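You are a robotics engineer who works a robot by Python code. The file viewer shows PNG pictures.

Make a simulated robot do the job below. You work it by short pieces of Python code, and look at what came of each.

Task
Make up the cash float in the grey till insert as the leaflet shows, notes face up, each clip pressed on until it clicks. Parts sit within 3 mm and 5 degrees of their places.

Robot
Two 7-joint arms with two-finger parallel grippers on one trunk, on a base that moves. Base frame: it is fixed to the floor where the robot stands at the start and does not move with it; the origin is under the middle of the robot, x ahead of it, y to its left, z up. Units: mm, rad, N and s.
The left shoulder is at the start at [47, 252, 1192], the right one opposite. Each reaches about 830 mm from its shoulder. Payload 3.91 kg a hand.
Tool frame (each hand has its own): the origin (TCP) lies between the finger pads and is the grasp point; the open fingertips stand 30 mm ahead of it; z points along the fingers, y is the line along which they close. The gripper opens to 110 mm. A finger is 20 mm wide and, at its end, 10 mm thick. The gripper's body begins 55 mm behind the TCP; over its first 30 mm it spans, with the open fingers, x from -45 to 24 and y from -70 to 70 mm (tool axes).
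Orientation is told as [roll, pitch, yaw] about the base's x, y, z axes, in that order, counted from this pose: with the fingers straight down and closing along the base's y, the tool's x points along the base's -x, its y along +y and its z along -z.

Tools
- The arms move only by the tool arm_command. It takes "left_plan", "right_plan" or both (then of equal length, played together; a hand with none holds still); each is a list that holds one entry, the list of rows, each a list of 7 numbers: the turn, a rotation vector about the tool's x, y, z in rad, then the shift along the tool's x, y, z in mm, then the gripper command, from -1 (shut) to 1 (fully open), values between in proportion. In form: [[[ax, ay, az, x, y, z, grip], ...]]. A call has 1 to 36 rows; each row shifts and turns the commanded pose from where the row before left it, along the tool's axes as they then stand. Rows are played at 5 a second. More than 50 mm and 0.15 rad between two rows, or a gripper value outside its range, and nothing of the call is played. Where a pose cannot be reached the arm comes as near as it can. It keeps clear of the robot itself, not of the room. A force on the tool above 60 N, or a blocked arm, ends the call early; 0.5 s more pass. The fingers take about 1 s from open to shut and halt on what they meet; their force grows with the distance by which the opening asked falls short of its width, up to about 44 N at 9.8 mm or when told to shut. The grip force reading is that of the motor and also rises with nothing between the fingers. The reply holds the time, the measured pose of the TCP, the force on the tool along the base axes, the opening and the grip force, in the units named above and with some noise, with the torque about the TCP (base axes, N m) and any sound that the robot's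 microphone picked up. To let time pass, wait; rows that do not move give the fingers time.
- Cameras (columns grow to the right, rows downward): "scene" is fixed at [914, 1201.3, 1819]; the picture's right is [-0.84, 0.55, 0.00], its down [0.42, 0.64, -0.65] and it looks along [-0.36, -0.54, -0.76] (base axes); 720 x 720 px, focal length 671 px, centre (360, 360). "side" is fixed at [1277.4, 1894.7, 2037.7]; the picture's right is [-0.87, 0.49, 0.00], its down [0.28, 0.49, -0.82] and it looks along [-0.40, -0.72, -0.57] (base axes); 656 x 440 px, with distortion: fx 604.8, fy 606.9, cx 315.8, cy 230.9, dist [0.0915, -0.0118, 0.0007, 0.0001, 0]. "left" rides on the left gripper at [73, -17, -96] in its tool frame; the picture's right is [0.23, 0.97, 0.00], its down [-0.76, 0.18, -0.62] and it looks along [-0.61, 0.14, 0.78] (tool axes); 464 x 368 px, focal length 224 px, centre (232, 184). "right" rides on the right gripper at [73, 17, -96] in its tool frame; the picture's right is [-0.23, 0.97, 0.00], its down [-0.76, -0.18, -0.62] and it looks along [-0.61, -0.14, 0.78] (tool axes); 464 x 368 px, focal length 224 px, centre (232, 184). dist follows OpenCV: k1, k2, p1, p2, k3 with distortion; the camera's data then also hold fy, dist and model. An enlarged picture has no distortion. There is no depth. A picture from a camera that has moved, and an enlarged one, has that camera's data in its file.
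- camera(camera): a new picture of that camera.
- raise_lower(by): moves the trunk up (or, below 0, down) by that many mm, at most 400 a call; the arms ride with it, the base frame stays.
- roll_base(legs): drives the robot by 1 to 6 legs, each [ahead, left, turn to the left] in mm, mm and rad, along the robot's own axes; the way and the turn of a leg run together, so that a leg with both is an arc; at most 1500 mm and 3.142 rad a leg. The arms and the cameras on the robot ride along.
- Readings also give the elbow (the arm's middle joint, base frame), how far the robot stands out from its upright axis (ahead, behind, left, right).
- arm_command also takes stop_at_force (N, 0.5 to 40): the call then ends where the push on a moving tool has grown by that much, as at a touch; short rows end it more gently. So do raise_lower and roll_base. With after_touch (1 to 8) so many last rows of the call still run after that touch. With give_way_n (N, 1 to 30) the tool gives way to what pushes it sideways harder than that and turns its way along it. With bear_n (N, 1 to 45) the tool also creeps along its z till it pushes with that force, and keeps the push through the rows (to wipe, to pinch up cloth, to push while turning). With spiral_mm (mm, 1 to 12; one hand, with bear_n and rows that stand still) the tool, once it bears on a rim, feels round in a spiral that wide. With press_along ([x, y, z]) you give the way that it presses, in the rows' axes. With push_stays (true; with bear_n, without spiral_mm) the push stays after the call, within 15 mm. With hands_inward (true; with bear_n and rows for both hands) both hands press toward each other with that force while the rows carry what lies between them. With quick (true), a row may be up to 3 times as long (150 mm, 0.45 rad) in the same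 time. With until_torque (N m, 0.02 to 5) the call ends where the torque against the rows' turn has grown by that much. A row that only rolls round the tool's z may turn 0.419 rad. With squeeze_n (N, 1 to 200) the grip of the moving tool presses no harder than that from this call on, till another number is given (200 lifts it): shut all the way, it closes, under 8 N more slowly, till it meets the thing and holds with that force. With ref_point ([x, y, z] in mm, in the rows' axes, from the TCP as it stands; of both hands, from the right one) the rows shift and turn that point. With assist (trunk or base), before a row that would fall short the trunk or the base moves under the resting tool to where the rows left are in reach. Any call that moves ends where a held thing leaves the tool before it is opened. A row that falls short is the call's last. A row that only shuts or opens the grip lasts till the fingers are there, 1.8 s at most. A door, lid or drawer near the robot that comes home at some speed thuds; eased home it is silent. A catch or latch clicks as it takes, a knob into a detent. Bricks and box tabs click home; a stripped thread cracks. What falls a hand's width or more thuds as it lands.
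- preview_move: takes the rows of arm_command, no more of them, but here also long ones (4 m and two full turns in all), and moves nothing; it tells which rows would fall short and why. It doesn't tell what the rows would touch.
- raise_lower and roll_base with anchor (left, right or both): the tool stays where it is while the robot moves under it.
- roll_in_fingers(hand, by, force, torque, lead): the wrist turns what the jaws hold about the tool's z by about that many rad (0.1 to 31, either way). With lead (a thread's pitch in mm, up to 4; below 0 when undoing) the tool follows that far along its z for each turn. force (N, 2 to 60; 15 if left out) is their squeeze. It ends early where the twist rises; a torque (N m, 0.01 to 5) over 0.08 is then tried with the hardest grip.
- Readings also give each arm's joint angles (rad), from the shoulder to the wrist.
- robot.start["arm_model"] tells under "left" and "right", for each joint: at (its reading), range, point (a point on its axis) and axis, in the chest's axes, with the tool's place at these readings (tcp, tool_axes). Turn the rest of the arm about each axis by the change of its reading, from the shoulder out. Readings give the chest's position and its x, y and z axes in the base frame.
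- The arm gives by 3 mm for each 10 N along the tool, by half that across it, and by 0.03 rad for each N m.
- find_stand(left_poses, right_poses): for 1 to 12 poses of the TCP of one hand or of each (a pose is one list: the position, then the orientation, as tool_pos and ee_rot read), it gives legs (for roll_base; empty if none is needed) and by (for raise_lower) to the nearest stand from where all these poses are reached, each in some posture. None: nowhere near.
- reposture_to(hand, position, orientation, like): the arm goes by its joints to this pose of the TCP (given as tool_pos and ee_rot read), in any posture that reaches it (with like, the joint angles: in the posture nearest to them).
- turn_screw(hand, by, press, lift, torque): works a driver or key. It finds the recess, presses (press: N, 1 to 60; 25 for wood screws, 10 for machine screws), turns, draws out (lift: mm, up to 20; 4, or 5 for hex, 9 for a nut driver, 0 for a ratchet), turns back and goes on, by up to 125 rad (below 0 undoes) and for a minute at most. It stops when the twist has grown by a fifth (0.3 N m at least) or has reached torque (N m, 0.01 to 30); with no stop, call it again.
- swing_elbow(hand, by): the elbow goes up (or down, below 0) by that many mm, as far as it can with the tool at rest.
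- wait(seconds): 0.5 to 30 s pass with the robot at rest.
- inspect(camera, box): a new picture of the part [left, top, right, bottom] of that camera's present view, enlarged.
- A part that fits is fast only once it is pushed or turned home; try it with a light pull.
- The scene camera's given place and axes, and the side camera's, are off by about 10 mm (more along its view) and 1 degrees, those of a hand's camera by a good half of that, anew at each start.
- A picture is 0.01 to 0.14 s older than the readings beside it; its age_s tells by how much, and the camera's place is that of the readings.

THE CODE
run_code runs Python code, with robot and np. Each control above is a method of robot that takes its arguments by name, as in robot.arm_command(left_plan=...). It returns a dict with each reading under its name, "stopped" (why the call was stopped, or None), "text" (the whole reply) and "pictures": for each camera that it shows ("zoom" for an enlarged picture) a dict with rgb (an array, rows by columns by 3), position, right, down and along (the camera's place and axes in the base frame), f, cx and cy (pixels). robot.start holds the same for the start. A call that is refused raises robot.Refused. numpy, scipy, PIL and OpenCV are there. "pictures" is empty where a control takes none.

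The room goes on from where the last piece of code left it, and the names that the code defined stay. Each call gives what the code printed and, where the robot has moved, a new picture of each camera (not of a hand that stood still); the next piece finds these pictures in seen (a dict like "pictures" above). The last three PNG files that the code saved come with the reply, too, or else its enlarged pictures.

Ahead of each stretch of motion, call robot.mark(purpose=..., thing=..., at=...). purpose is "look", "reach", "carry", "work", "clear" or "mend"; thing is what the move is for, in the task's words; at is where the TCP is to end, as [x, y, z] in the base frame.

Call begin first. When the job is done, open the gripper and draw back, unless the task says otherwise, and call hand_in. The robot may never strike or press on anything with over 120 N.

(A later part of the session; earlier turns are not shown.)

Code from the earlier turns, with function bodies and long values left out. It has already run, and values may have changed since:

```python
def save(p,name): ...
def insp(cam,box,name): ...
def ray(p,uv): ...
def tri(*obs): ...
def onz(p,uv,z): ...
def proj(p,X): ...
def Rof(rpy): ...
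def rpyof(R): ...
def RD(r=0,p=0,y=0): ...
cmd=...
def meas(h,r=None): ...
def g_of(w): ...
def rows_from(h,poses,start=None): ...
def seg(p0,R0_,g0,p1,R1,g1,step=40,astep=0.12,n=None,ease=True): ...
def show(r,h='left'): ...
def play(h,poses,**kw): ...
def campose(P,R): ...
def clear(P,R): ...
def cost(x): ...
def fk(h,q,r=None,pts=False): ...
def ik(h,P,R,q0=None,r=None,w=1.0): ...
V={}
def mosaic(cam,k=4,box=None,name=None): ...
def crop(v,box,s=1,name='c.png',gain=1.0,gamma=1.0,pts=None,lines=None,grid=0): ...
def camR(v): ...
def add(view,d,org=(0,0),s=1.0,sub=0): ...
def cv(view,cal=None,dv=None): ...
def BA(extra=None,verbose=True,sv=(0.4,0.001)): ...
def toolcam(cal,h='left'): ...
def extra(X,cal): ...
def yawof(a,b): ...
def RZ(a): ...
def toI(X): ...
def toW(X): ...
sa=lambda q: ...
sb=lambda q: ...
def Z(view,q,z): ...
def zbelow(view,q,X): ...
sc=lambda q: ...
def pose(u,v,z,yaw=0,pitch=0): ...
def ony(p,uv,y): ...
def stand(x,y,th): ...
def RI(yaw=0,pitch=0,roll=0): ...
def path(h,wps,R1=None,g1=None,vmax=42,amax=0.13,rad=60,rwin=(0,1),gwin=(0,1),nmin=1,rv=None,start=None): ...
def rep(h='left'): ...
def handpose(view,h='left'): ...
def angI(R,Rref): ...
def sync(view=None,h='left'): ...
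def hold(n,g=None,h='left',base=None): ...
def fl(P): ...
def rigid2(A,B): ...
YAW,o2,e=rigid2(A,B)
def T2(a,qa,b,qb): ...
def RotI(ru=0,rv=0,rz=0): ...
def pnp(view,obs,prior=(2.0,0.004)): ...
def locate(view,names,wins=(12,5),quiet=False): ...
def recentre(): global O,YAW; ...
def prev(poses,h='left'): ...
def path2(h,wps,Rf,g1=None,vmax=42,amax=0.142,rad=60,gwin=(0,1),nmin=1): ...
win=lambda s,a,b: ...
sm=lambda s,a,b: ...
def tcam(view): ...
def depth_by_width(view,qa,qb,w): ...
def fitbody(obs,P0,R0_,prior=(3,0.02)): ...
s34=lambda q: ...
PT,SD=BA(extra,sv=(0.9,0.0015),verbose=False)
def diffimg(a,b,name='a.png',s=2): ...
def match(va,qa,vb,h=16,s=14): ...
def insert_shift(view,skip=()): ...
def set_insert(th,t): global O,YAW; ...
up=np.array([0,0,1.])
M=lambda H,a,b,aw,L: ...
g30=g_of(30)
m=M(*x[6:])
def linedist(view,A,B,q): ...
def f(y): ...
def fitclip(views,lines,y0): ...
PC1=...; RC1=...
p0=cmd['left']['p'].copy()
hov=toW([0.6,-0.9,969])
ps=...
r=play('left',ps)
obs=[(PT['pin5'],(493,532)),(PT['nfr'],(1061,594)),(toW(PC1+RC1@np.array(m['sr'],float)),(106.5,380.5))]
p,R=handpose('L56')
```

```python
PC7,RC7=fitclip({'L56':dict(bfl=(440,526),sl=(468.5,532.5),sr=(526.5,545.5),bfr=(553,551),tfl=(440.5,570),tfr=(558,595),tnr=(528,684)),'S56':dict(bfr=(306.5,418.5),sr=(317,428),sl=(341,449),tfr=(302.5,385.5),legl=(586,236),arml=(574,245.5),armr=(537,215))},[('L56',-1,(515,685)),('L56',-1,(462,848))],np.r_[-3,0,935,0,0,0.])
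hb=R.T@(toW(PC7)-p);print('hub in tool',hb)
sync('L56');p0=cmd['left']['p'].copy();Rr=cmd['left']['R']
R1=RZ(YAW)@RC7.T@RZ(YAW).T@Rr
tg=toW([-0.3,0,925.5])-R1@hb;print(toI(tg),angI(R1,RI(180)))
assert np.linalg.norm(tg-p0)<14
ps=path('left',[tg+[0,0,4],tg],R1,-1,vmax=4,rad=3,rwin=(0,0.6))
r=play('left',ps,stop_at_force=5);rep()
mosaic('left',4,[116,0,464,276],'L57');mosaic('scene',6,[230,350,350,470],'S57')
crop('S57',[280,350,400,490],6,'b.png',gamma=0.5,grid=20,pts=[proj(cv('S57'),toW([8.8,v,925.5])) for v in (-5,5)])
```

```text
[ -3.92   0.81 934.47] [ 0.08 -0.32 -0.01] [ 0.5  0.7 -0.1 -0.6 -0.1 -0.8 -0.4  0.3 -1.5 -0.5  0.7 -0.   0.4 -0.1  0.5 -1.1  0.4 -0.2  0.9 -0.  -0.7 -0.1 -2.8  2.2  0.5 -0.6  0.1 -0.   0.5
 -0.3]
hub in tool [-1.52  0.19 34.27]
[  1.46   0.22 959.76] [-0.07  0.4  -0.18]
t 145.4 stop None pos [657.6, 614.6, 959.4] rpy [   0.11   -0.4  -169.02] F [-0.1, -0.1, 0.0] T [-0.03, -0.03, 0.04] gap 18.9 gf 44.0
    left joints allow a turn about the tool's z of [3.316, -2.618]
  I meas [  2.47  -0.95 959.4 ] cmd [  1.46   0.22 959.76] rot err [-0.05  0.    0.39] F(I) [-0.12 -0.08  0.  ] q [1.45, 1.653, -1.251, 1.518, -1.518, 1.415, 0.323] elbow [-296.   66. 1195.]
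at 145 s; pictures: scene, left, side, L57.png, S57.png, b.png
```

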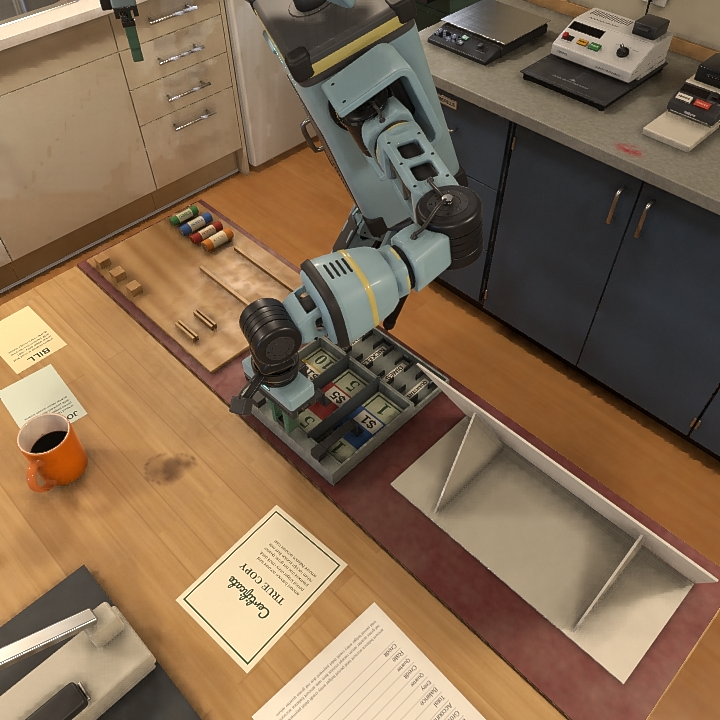

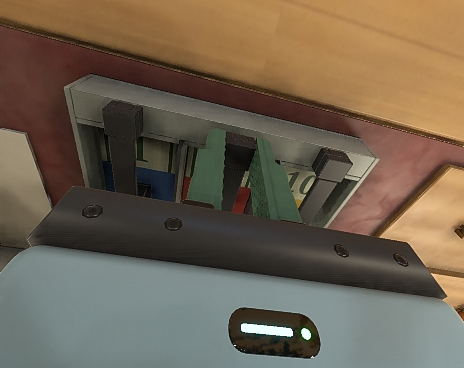

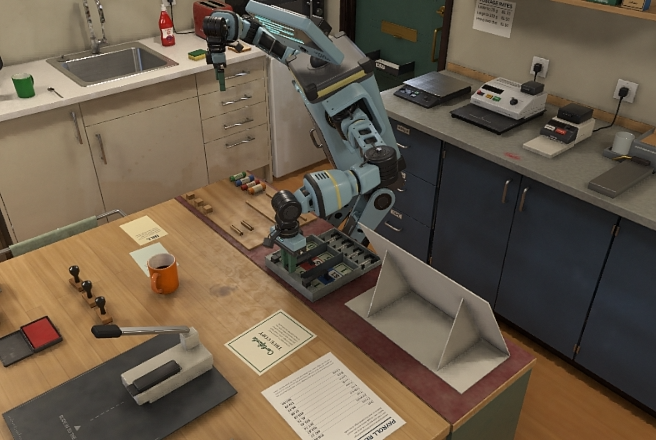

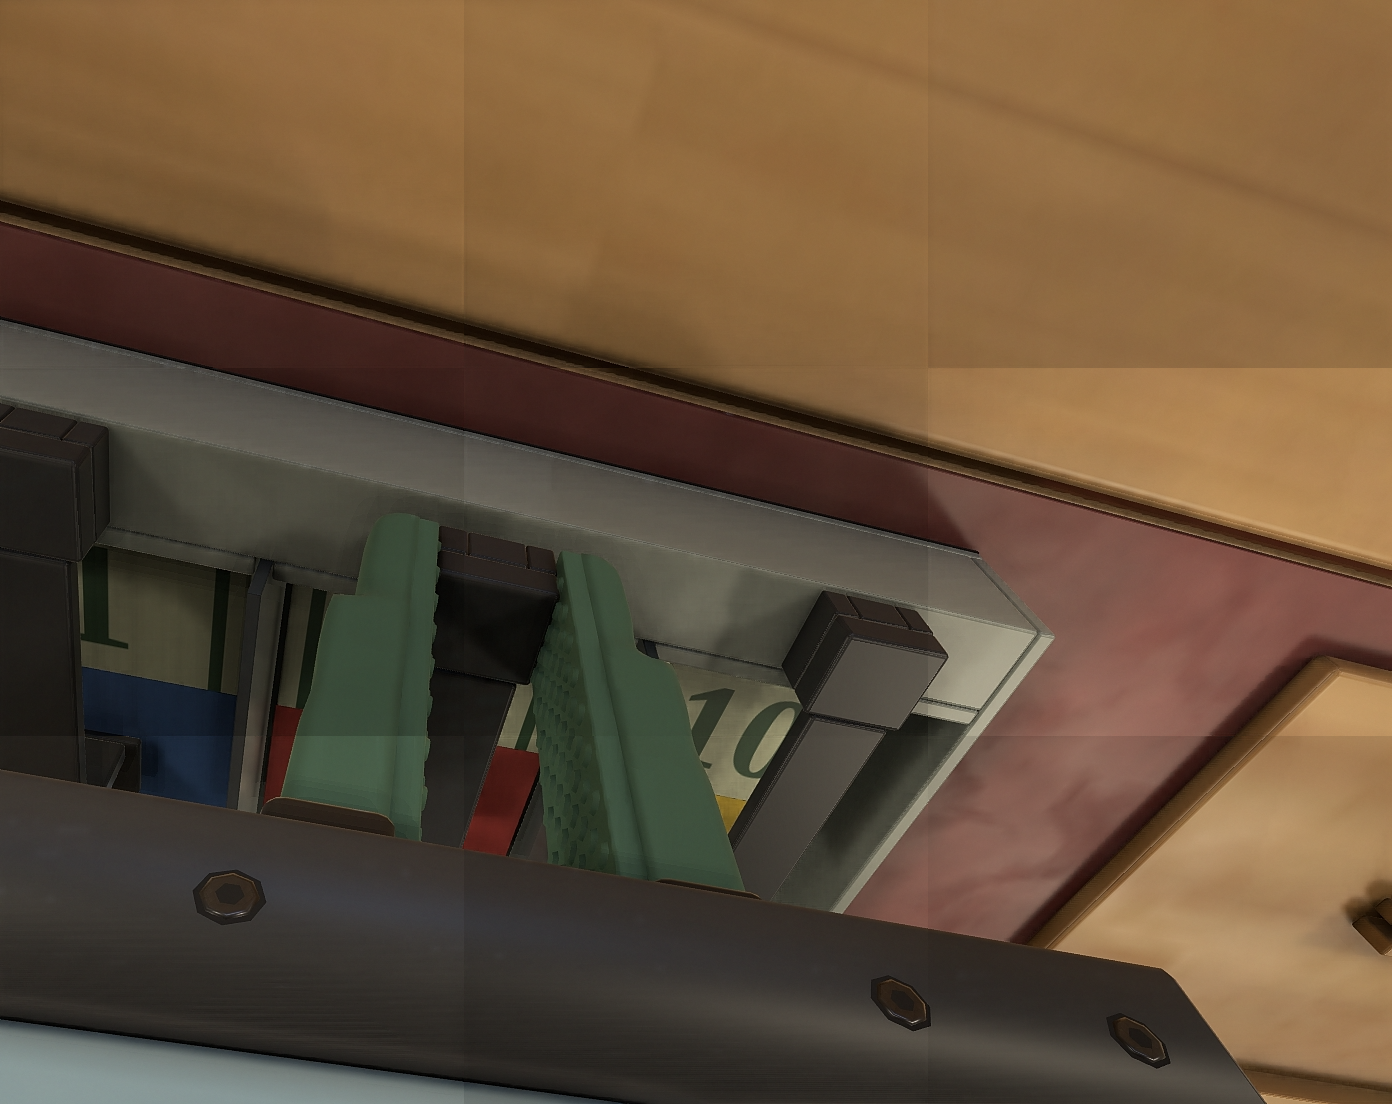

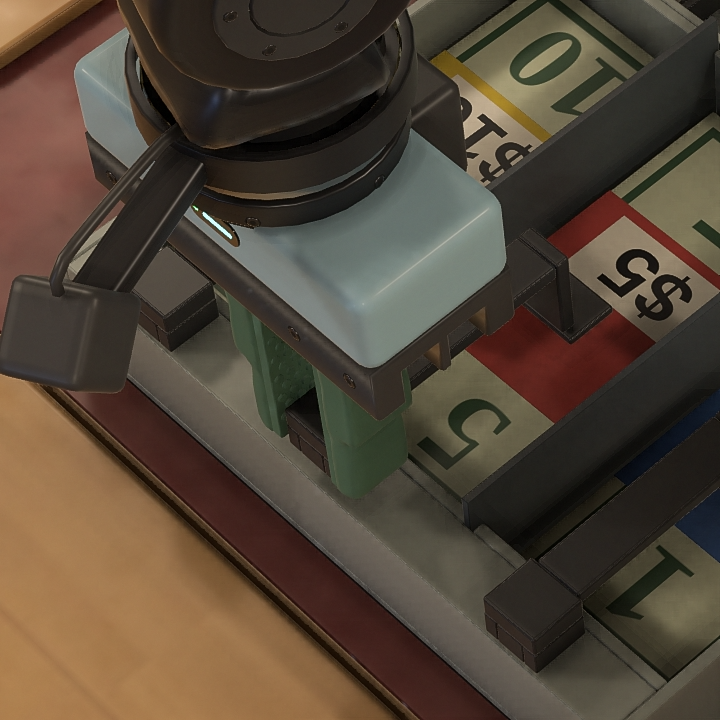

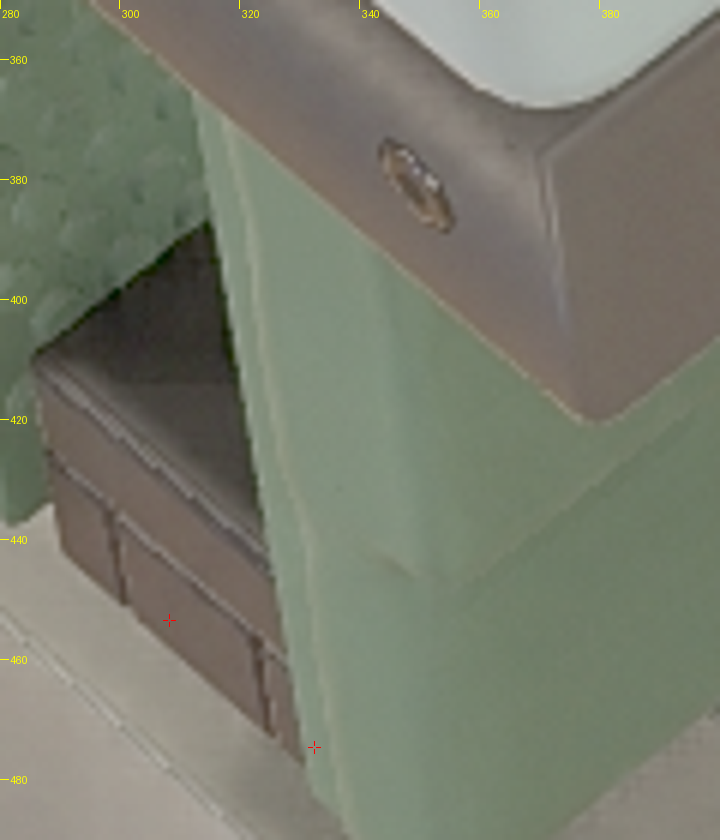

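```python
PC10=np.array([-0.1,-75,915.0])
obs=[(PT['nfr'],(1054.5,636.5)),(toW(PC1+RC1@np.array(m['sr'],float)),(78,420.5))]
print(pnp('L57',obs),V['L57']['dv'])
p,R=handpose('L57');print(toI(p),angI(R,RI(180)),'hub',toI(p+R@hb))
PC8,RC8=fitclip({'L57':dict(bfl=(440,526),sl=(468.5,532.5),sr=(526.5,545.5),bfr=(553,551),tfl=(440.5,570),tfr=(558,595),tnr=(528,684)),'S57':dict(bfr=(290,442),sr=(301,451),sl=(325.3,472.5),tfr=(286,409.5))},[('L57',-1,(515,685)),('L57',-1,(462,848))],np.r_[0,0,925,0,0,0.])
crop('L57',[0,380,200,580],4,'a.png',gamma=0.5,grid=20,pts=[proj(cv('L57'),toW(PC1+RC1@np.array(m[n],float))) for n in m])
crop('L57',[760,560,1080,760],4,'c.png',gamma=0.5,grid=20,pts=[proj(cv('L57'),toW(PC10+np.array(m[n],float))) for n in m]+[proj(cv('L57'),PT['nfr'])])
```

```text
[0.05 0.05] [ 0.15  0.53  0.09 -0.    0.   -0.  ]
[  2.93  -1.14 960.6 ] [-0.04  0.42  0.11] hub [  1.16  -1.35 926.34]
[  1.12  -1.41 926.26] [-0.21 -0.45  0.41] [ 0.6  0.8 -0.  -0.5  0.1 -0.7 -0.2  0.5 -1.8  0.1  0.5  0.5  0.3  0.1  0.4 -0.6 -0.1  0.7  0.1  0.4 -0.6  0.4  0.4 -0.3]
at 145 s; pictures: a.png, c.png
```

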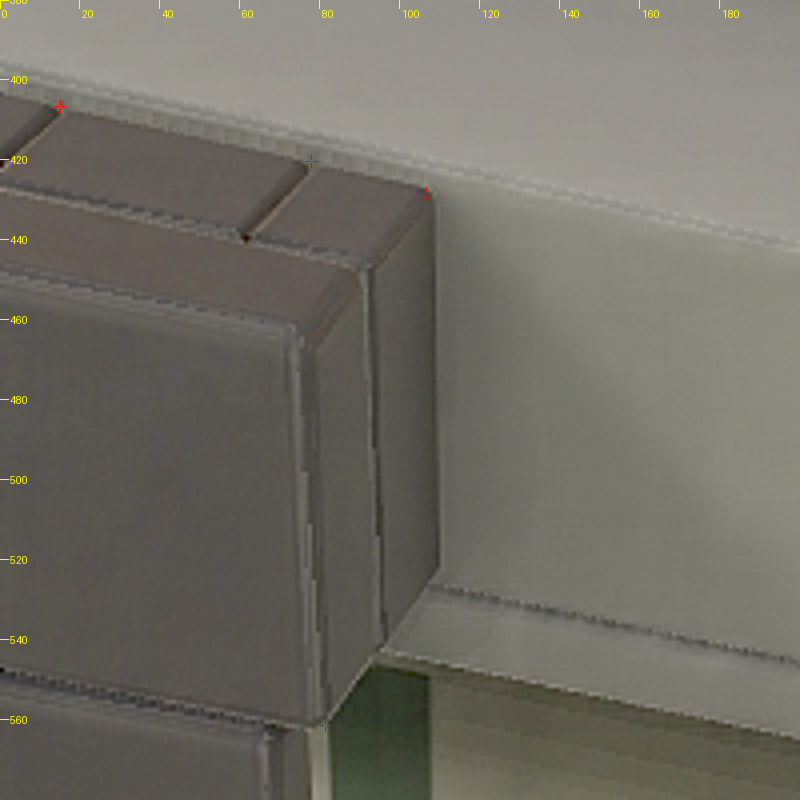

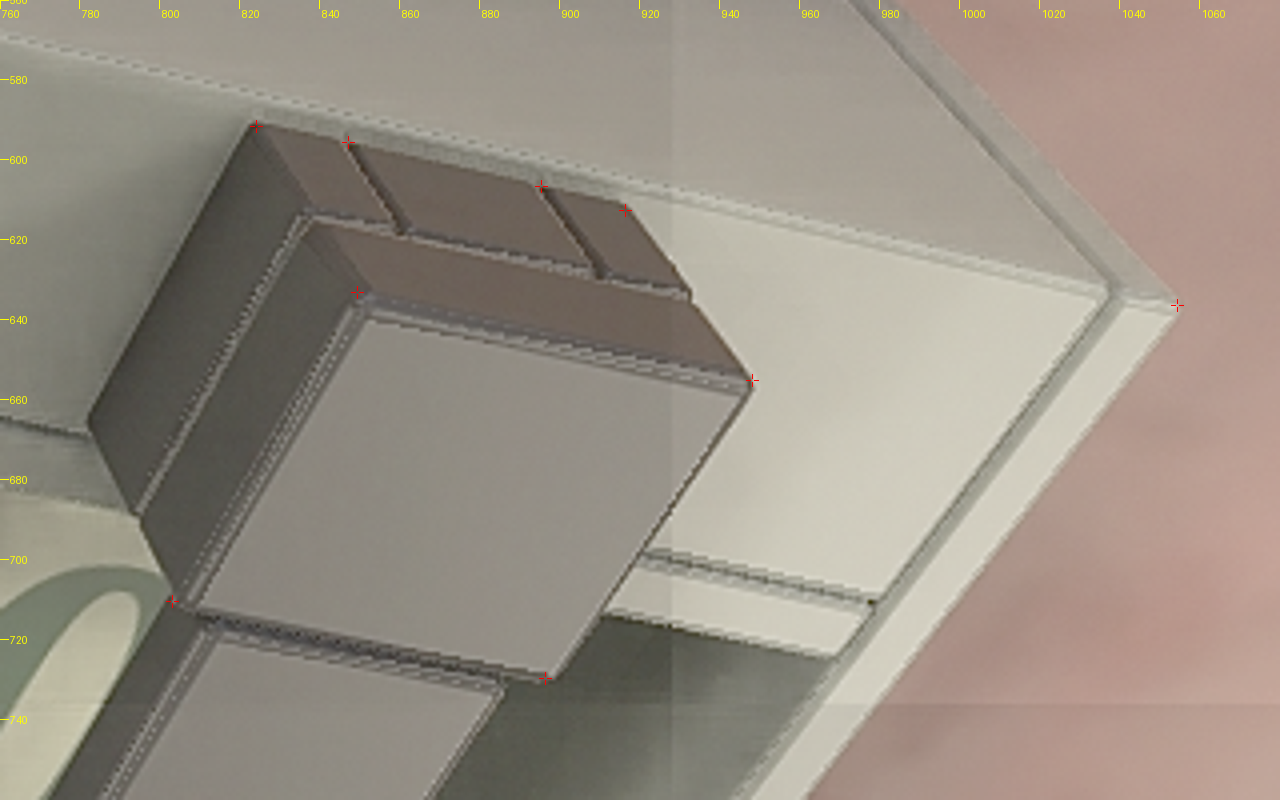

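```python
sync('L57');p0=cmd['left']['p'].copy();Rr=cmd['left']['R']
d=RZ(YAW)@np.array([-1.1,1.25,0])
ps=[(p0+0.6*d-1*up,Rr,-1)]+[(p0+d-h*up,Rr,-1) for h in (2.5,4.5,6.5,8.5,10.5,12.3,14.0)]
robot.mark(purpose='work',thing='clip for the $5 notes',at=fl(p0+d-11.3*up))
r=play('left',ps,stop_at_force=7);rep();print(r.get('heard'))
mosaic('left',4,[116,0,464,276],'L58');mosaic('scene',6,[230,350,350,470],'S58')
```

```text
t 147.8 stop stopped in row 8 (left hand): the force on the tool changed by as much as was asked; the commanded pose now lies on the row's line, as far along as the tool got pos [655.5, 614.9, 949.8] rpy [   0.06    0.11 -169.19] F [-1.6, -0.2, 2.2] T [0.06, -0.4, -0.02] gap 18.9 gf 44.4
    left joints allow a turn about the tool's z of [3.316, -2.618]
    heard snap
    stopped in row 8 (left hand) the force on the tool changed by as much as was asked; the commanded pose now lies on the row's line, as far along as the tool got
  I meas [  0.46  -0.27 949.8 ] cmd [  1.83   0.11 946.6 ] rot err [-0.01 -0.53 -0.08] F(I) [-1.61  0.1   2.2 ] q [1.429, 1.656, -1.265, 1.52, -1.517, 1.374, 0.321] elbow [-296.   66. 1195.]
snap
at 148 s; pictures: scene, left, side, L58.png, S58.png
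```

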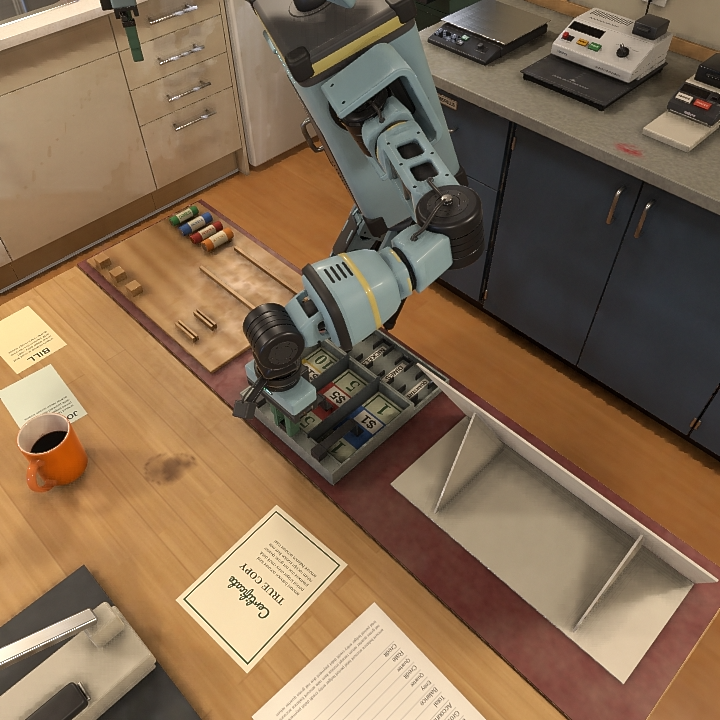

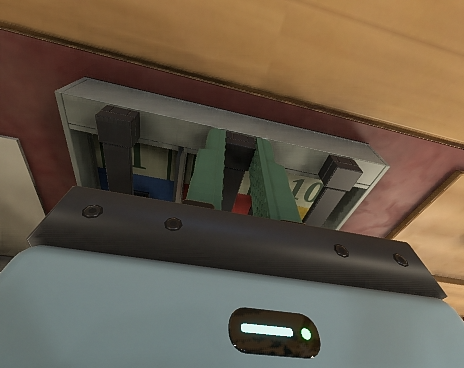

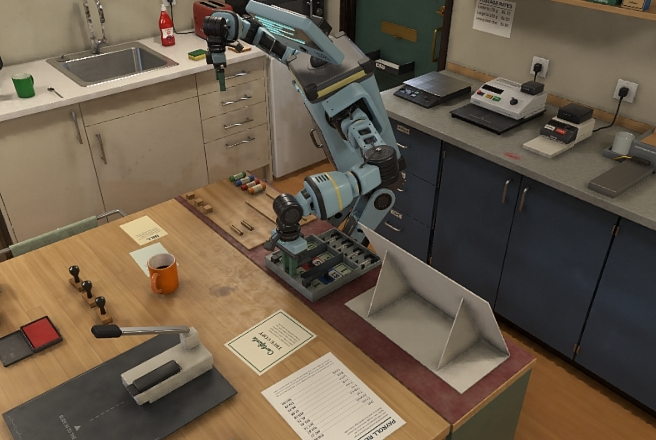

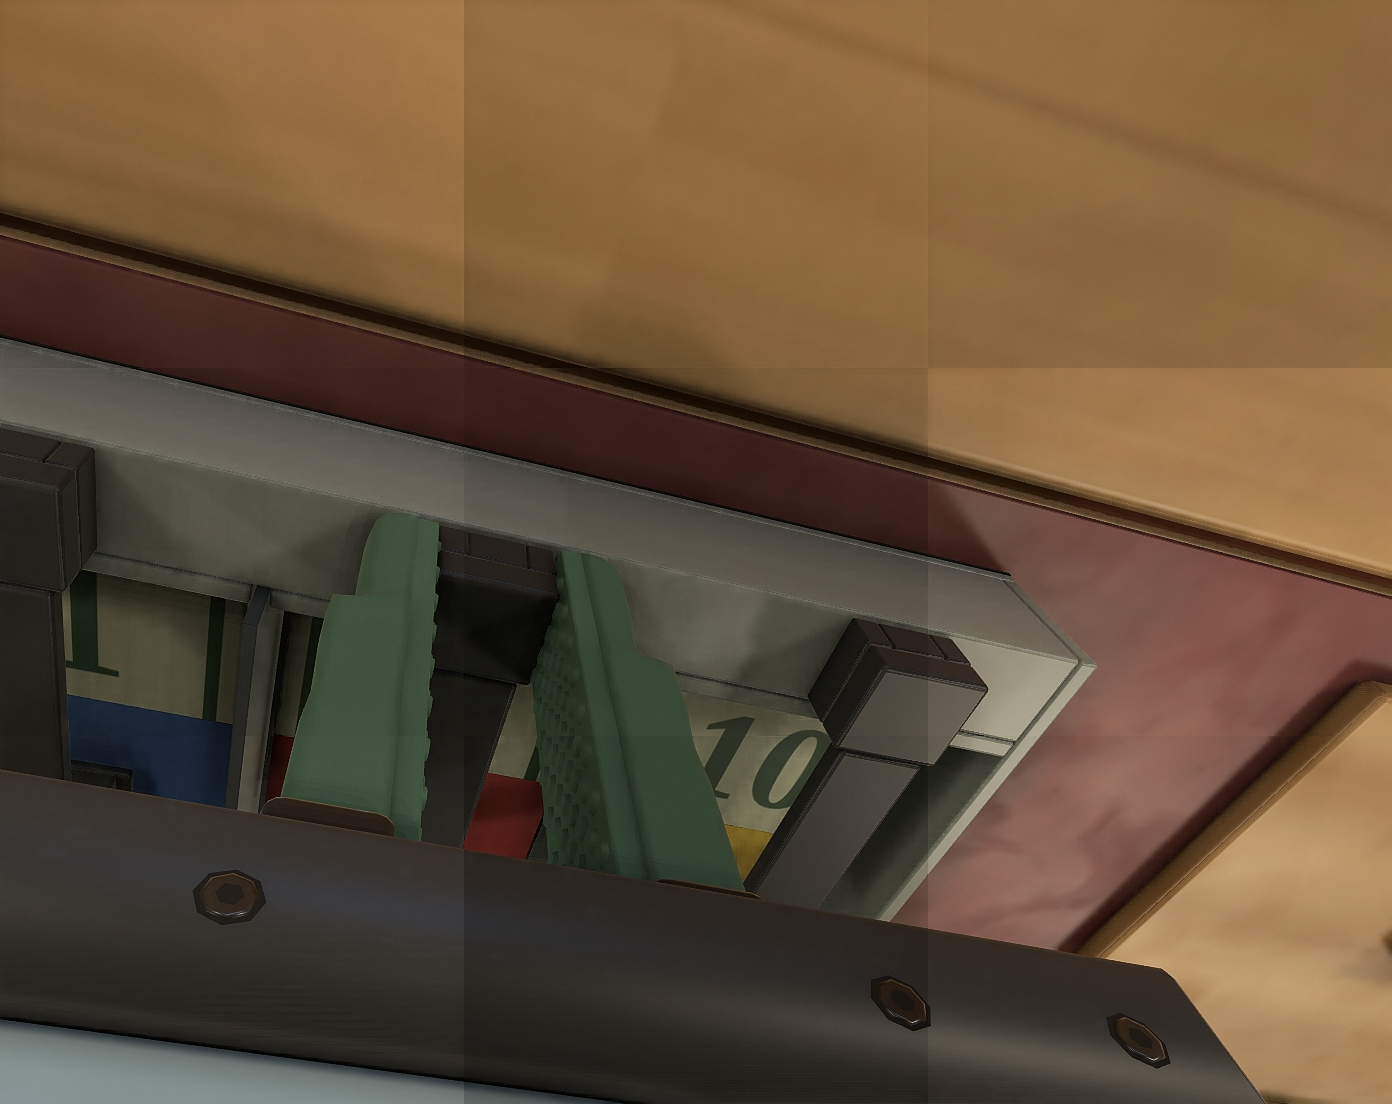

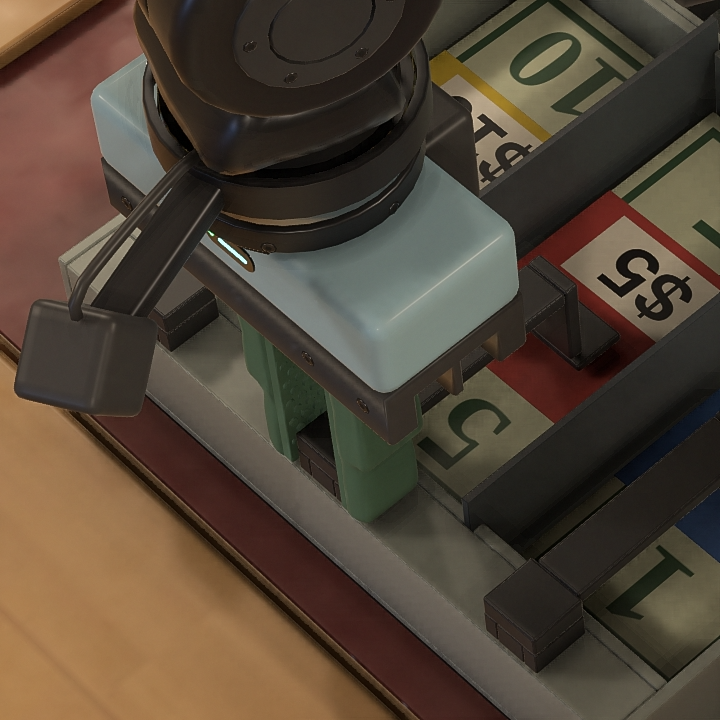

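```python
cmd['left']['p']=toW([1.8,0.1,948.6]);p0=cmd['left']['p'].copy()
r=play('left',[(p0+1.5*up,Rr,-1),(p0+3*up,Rr,-1),(p0+3*up,Rr,-1),(p0+3*up,Rr,-1)]);rep();print(r.get('heard'))
```

```text
t 148.8 stop None pos [656.7, 614.0, 952.2] rpy [   0.06   -0.52 -169.02] F [0.0, -0.3, -0.1] T [-0.01, -0.01, 0.02] gap 18.9 gf 44.3
    left joints allow a turn about the tool's z of [3.316, -2.618]
    heard pop
  I meas [  1.47  -1.37 952.2 ] cmd [  1.8   0.1 951.6] rot err [-0.02  0.1   0.1 ] F(I) [-0.06 -0.29 -0.1 ] q [1.433, 1.655, -1.257, 1.52, -1.515, 1.393, 0.323] elbow [-296.   66. 1195.]
pop
at 149 s; pictures: scene, left, side
```

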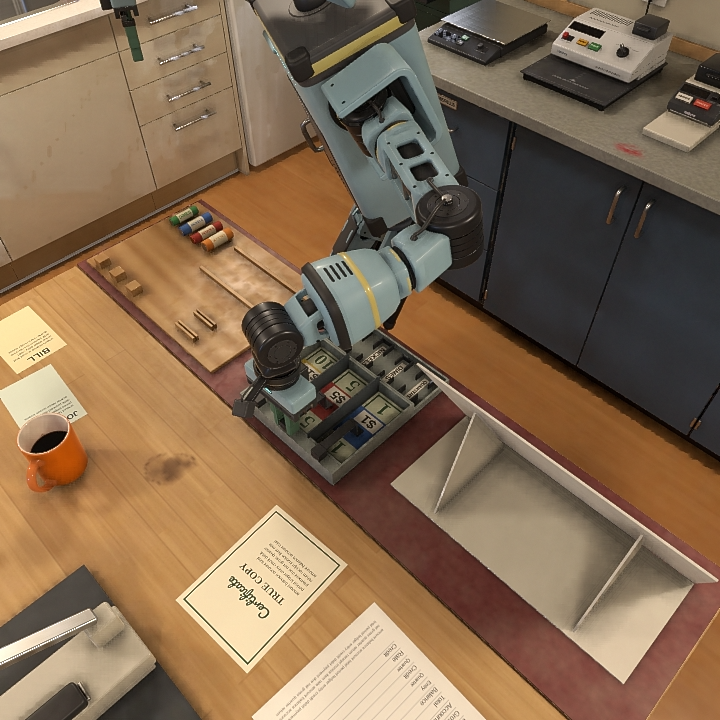

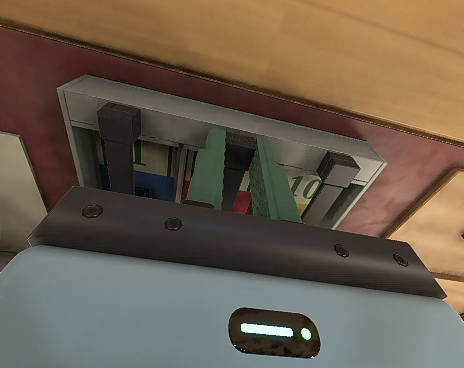

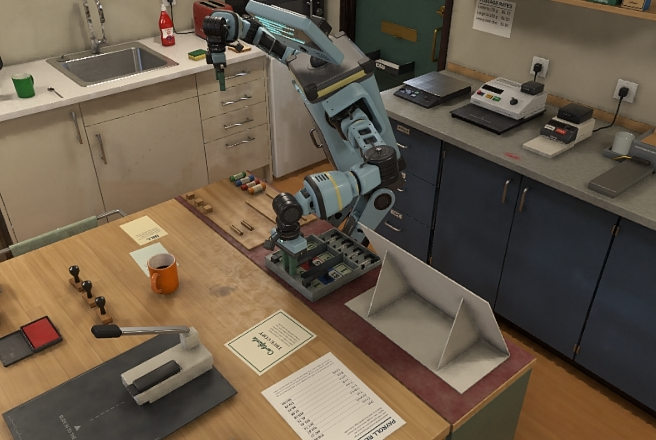

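```python
pS,RS=meas('left',V['L58']['state']);print(toI(pS),angI(RS,RI(180)))
sync(None);p0=cmd['left']['p'].copy();Rr=cmd['left']['R']
robot.mark(purpose='mend',thing='clip for the $5 notes',at=fl(pS))
tg=pS+10*up
ps=path('left',[tg],RS,-1,vmax=4)
r=play('left',ps);rep();print(r.get('heard'))
mosaic('left',4,[116,0,464,276],'L59');mosaic('scene',6,[230,350,350,470],'S59')
crop('S59',[280,350,400,490],6,'b.png',gamma=0.5,grid=20,pts=[proj(cv('S59'),toW([8.8,v,925])) for v in (-5,5)])
```

```text
[  0.46  -0.27 949.8 ] [-0.06 -0.11  0.04]
t 149.6 stop None pos [654.5, 616.3, 960.1] rpy [   0.17    0.23 -169.14] F [0.4, -0.3, 0.4] T [-0.01, 0.04, 0.01] gap 18.9 gf 44.3
    left joints allow a turn about the tool's z of [3.316, -2.618]
  I meas [ -0.26   1.3  960.1 ] cmd [  0.46  -0.27 959.8 ] rot err [-0.11 -0.11  0.06] F(I) [ 0.34 -0.37  0.4 ] q [1.438, 1.669, -1.246, 1.529, -1.517, 1.398, 0.319] elbow [-298.   67. 1199.]
None
at 150 s; pictures: scene, left, side, L59.png, S59.png, b.png
```

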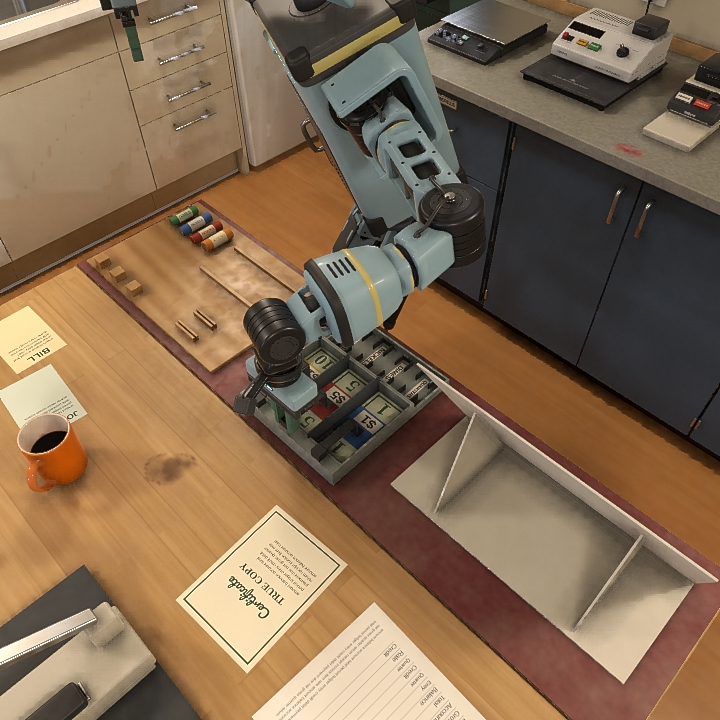

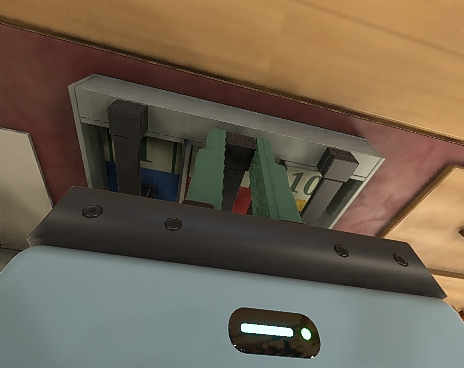

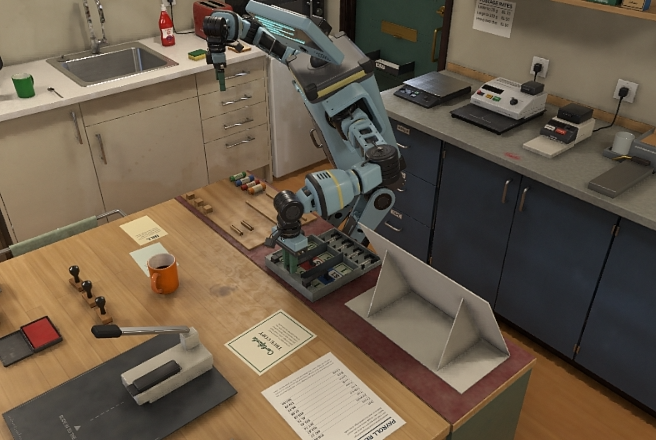

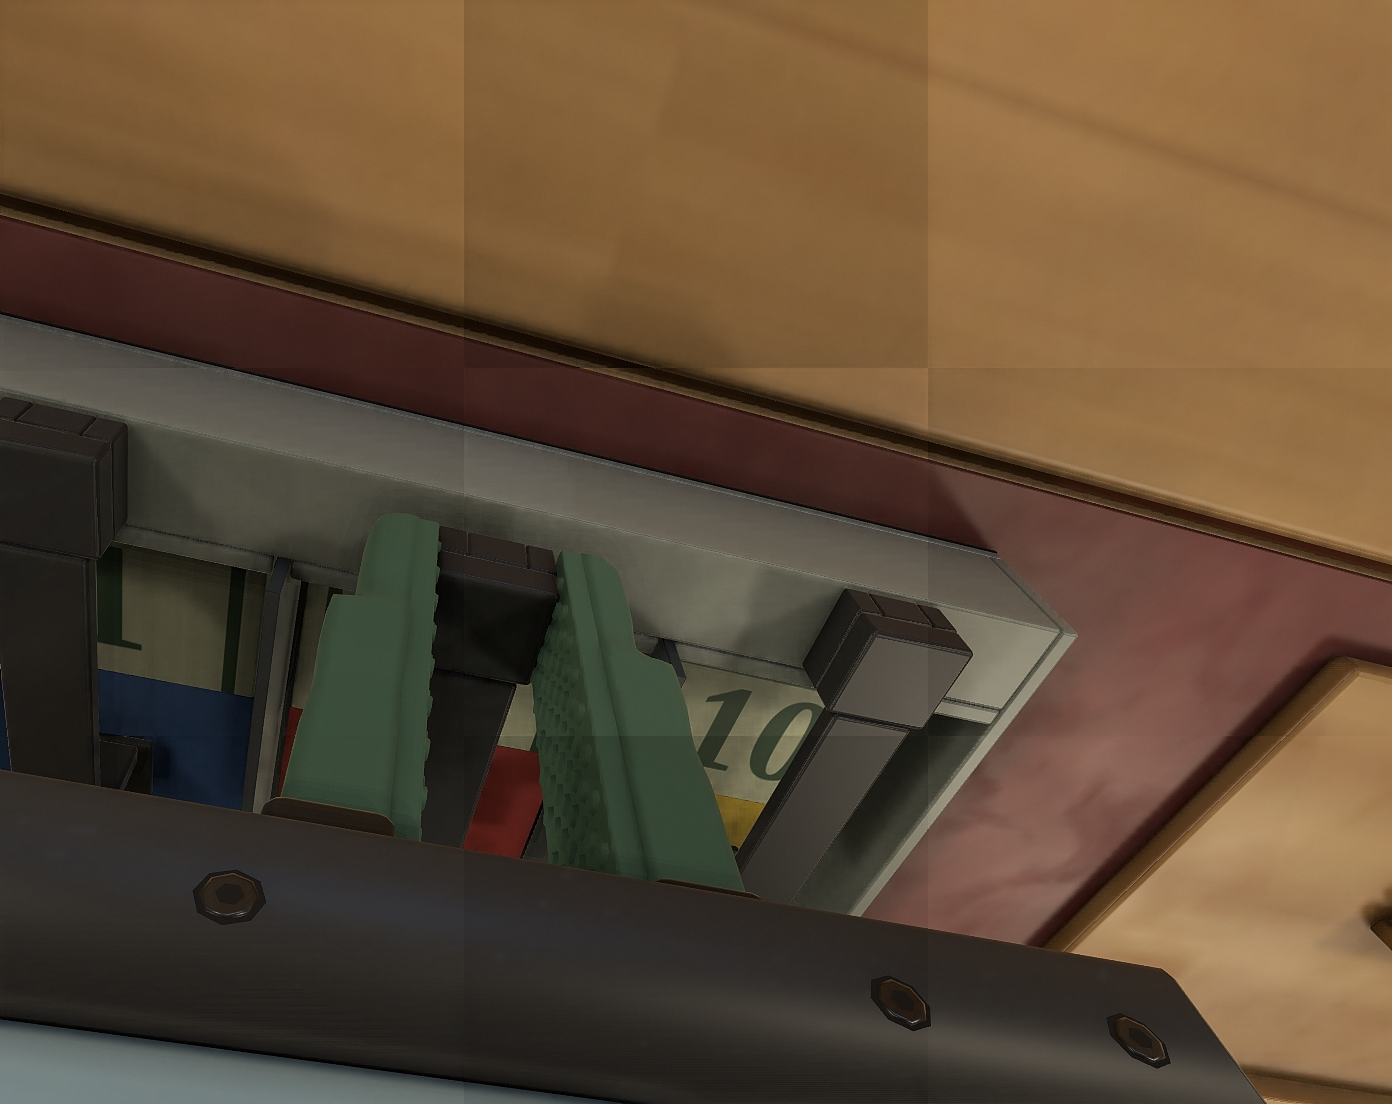

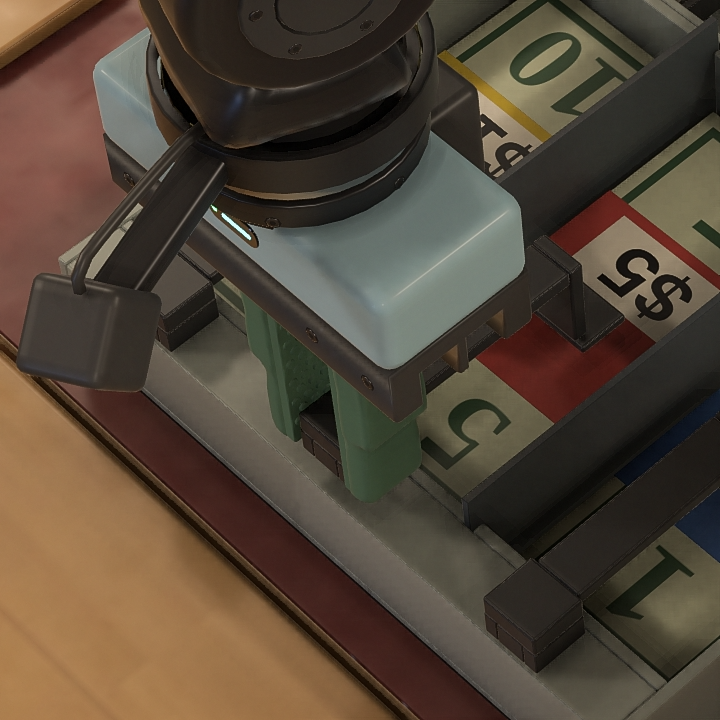

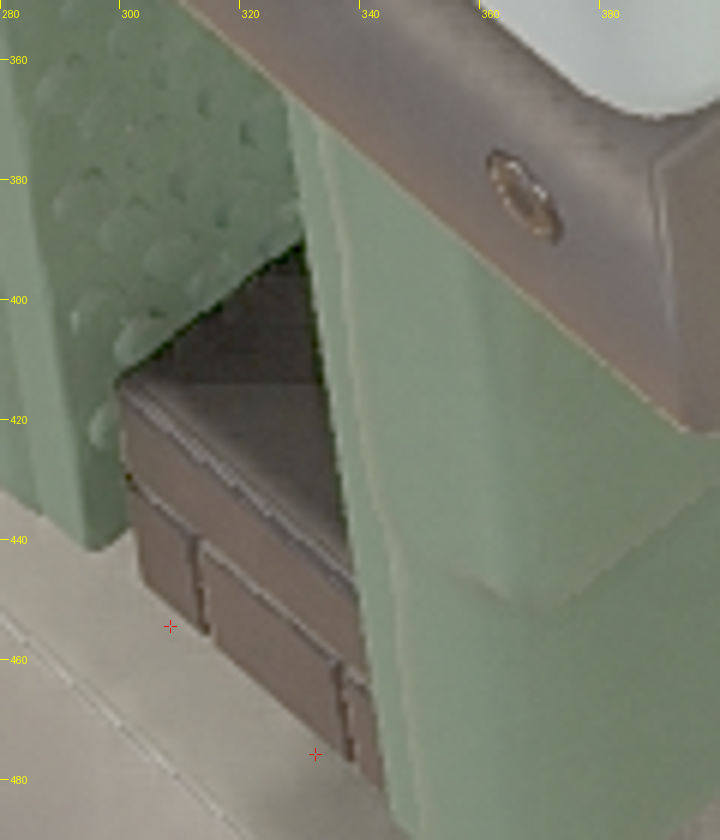

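```python
sync(None);p0=cmd['left']['p'].copy();Rr=cmd['left']['R']
d=RZ(YAW)@np.array([0.5,-1.0,0])
ps=[(p0+0.6*d-1*up,RS,-1)]+[(p0+d-h*up,RS,-1) for h in (2.5,4.5,6.5,8.3,10,11.5,13)]
r=play('left',ps,stop_at_force=9);rep();print(r.get('heard'))
```

```text
t 151.5 stop None pos [657.4, 615.1, 950.5] rpy [   0.17    0.11 -169.14] F [-1.8, 0.1, 6.3] T [-0.03, 0.17, 0.0] gap 18.9 gf 44.2
    left joints allow a turn about the tool's z of [3.316, -2.618]
    heard snap
  I meas [  2.36  -0.42 950.5 ] cmd [  0.24   0.3  947.1 ] rot err [-0.11 -0.    0.06] F(I) [-1.75  0.43  6.3 ] q [1.421, 1.653, -1.258, 1.517, -1.517, 1.372, 0.319] elbow [-294.   65. 1199.]
snap
at 152 s; pictures: scene, left, side
```

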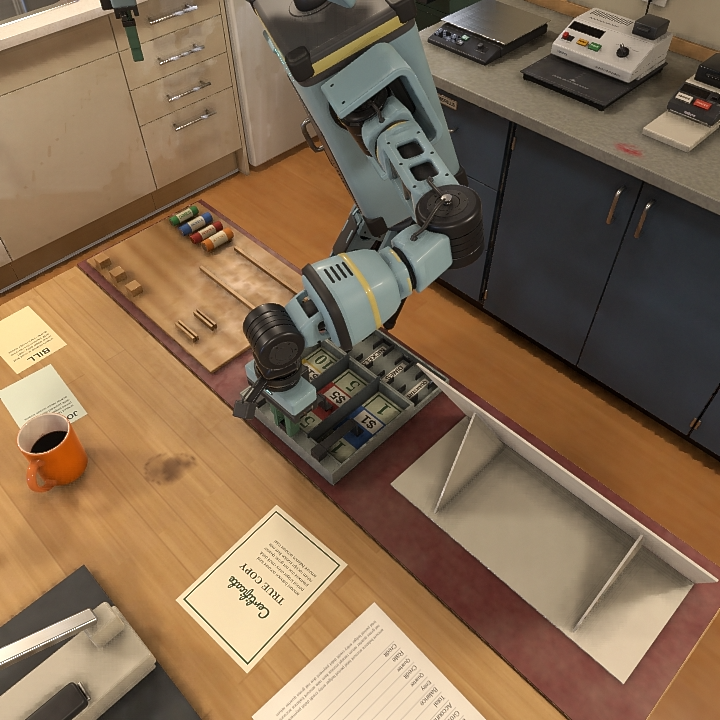

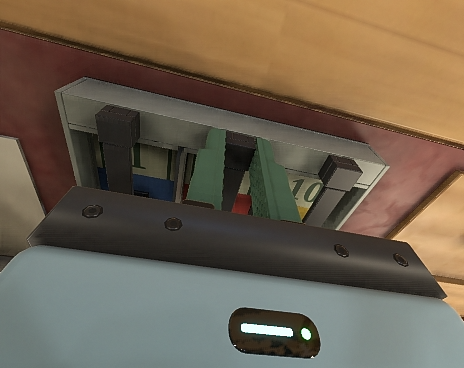

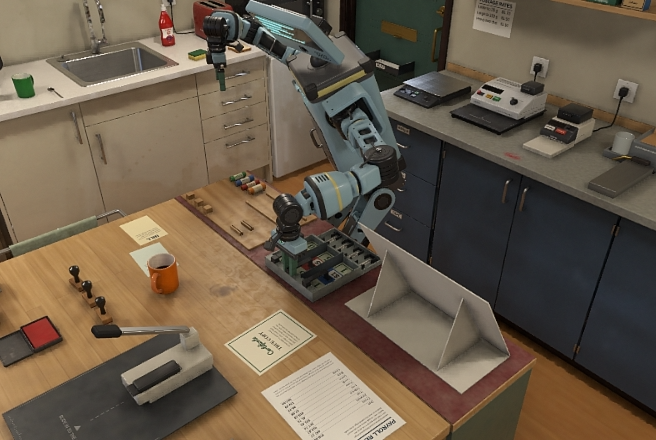

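```python
p0=cmd['left']['p'].copy();Rr=cmd['left']['R']
r=play('left',[(p0+2*up,Rr,-1),(p0+3.9*up,Rr,-1),(p0+3.9*up,Rr,-1),(p0+3.9*up,Rr,-1)]);rep();print(r.get('heard'))
```

```text
t 152.4 stop None pos [657.4, 615.2, 950.5] rpy [   0.11    0.06 -169.14] F [-1.2, -3.1, -2.1] T [-0.03, 0.03, 0.0] gap 18.9 gf 43.8
    left joints allow a turn about the tool's z of [3.316, -2.618]
  I meas [  2.38  -0.33 950.5 ] cmd [  0.24   0.3  951.  ] rot err [-0.06  0.06  0.06] F(I) [-1.76 -2.82 -2.1 ] q [1.419, 1.658, -1.257, 1.522, -1.515, 1.372, 0.321] elbow [-294.   68. 1198.]
None
at 152 s; pictures: scene, side
```

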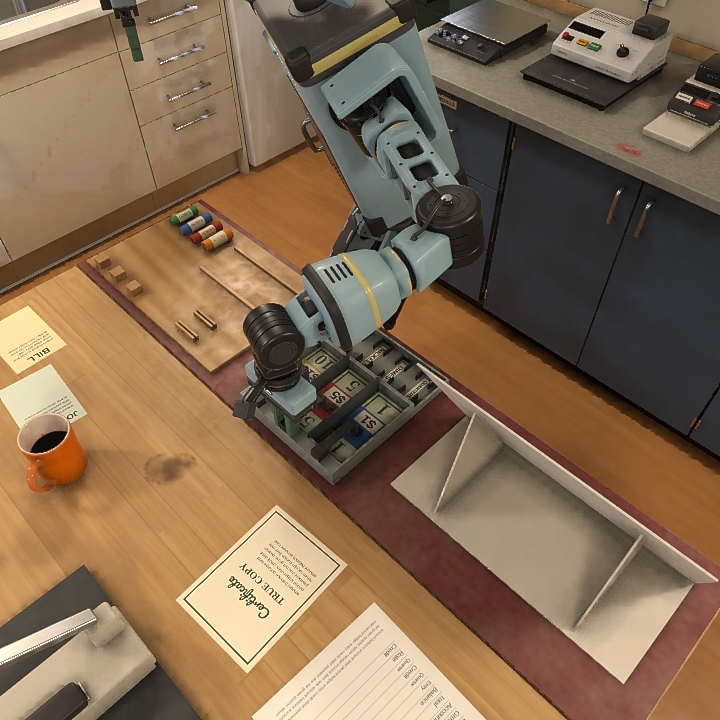

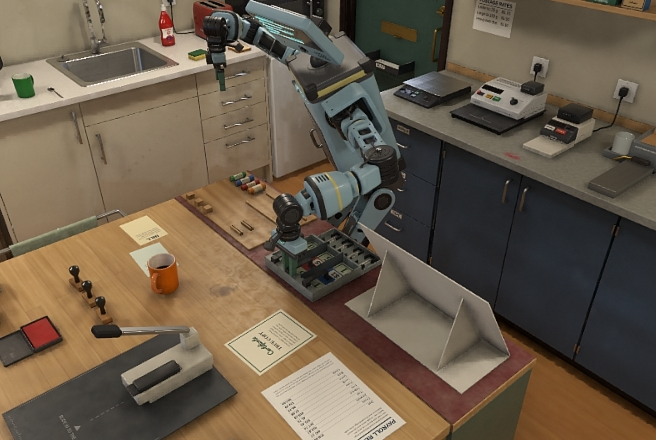

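```python
P1=p0+3.0*up+RZ(YAW)@[-0.3,-0.5,0]
robot.mark(purpose='clear',thing='clip for the $5 notes',at=fl(P1+66*up))
ps=[(P1,Rr,g30)]*3+[(P1+h*up,Rr,g30) for h in (5,14,28,44,58,66)]
prev(ps)
r=play('left',ps);rep();print(r.get('heard'))
mosaic('left',4,[0,0,464,276],'L60');mosaic('scene',6,[230,300,470,490],'S60');mosaic('scene',6,[140,170,260,290],'S60r')
```

```text
9 every row is in reach
t 154.6 stop None pos [655.7, 614.3, 1016.1] rpy [   0.11    0.06 -169.65] F [-0.2, -0.3, 0.0] T [0.01, -0.02, 0.02] gap 30.1 gf 0.1
    left joints allow a turn about the tool's z of [3.316, -2.618]
  I meas [   0.54   -0.89 1016.1 ] cmd [  -0.06   -0.2  1016.1 ] rot err [-0.06  0.06 -0.46] F(I) [-0.25 -0.26  0.  ] q [1.477, 1.679, -1.121, 1.541, -1.52, 1.566, 0.319] elbow [-298.   70. 1207.]
None
at 155 s; pictures: scene, left, side, L60.png, S60.png, S60r.png
```

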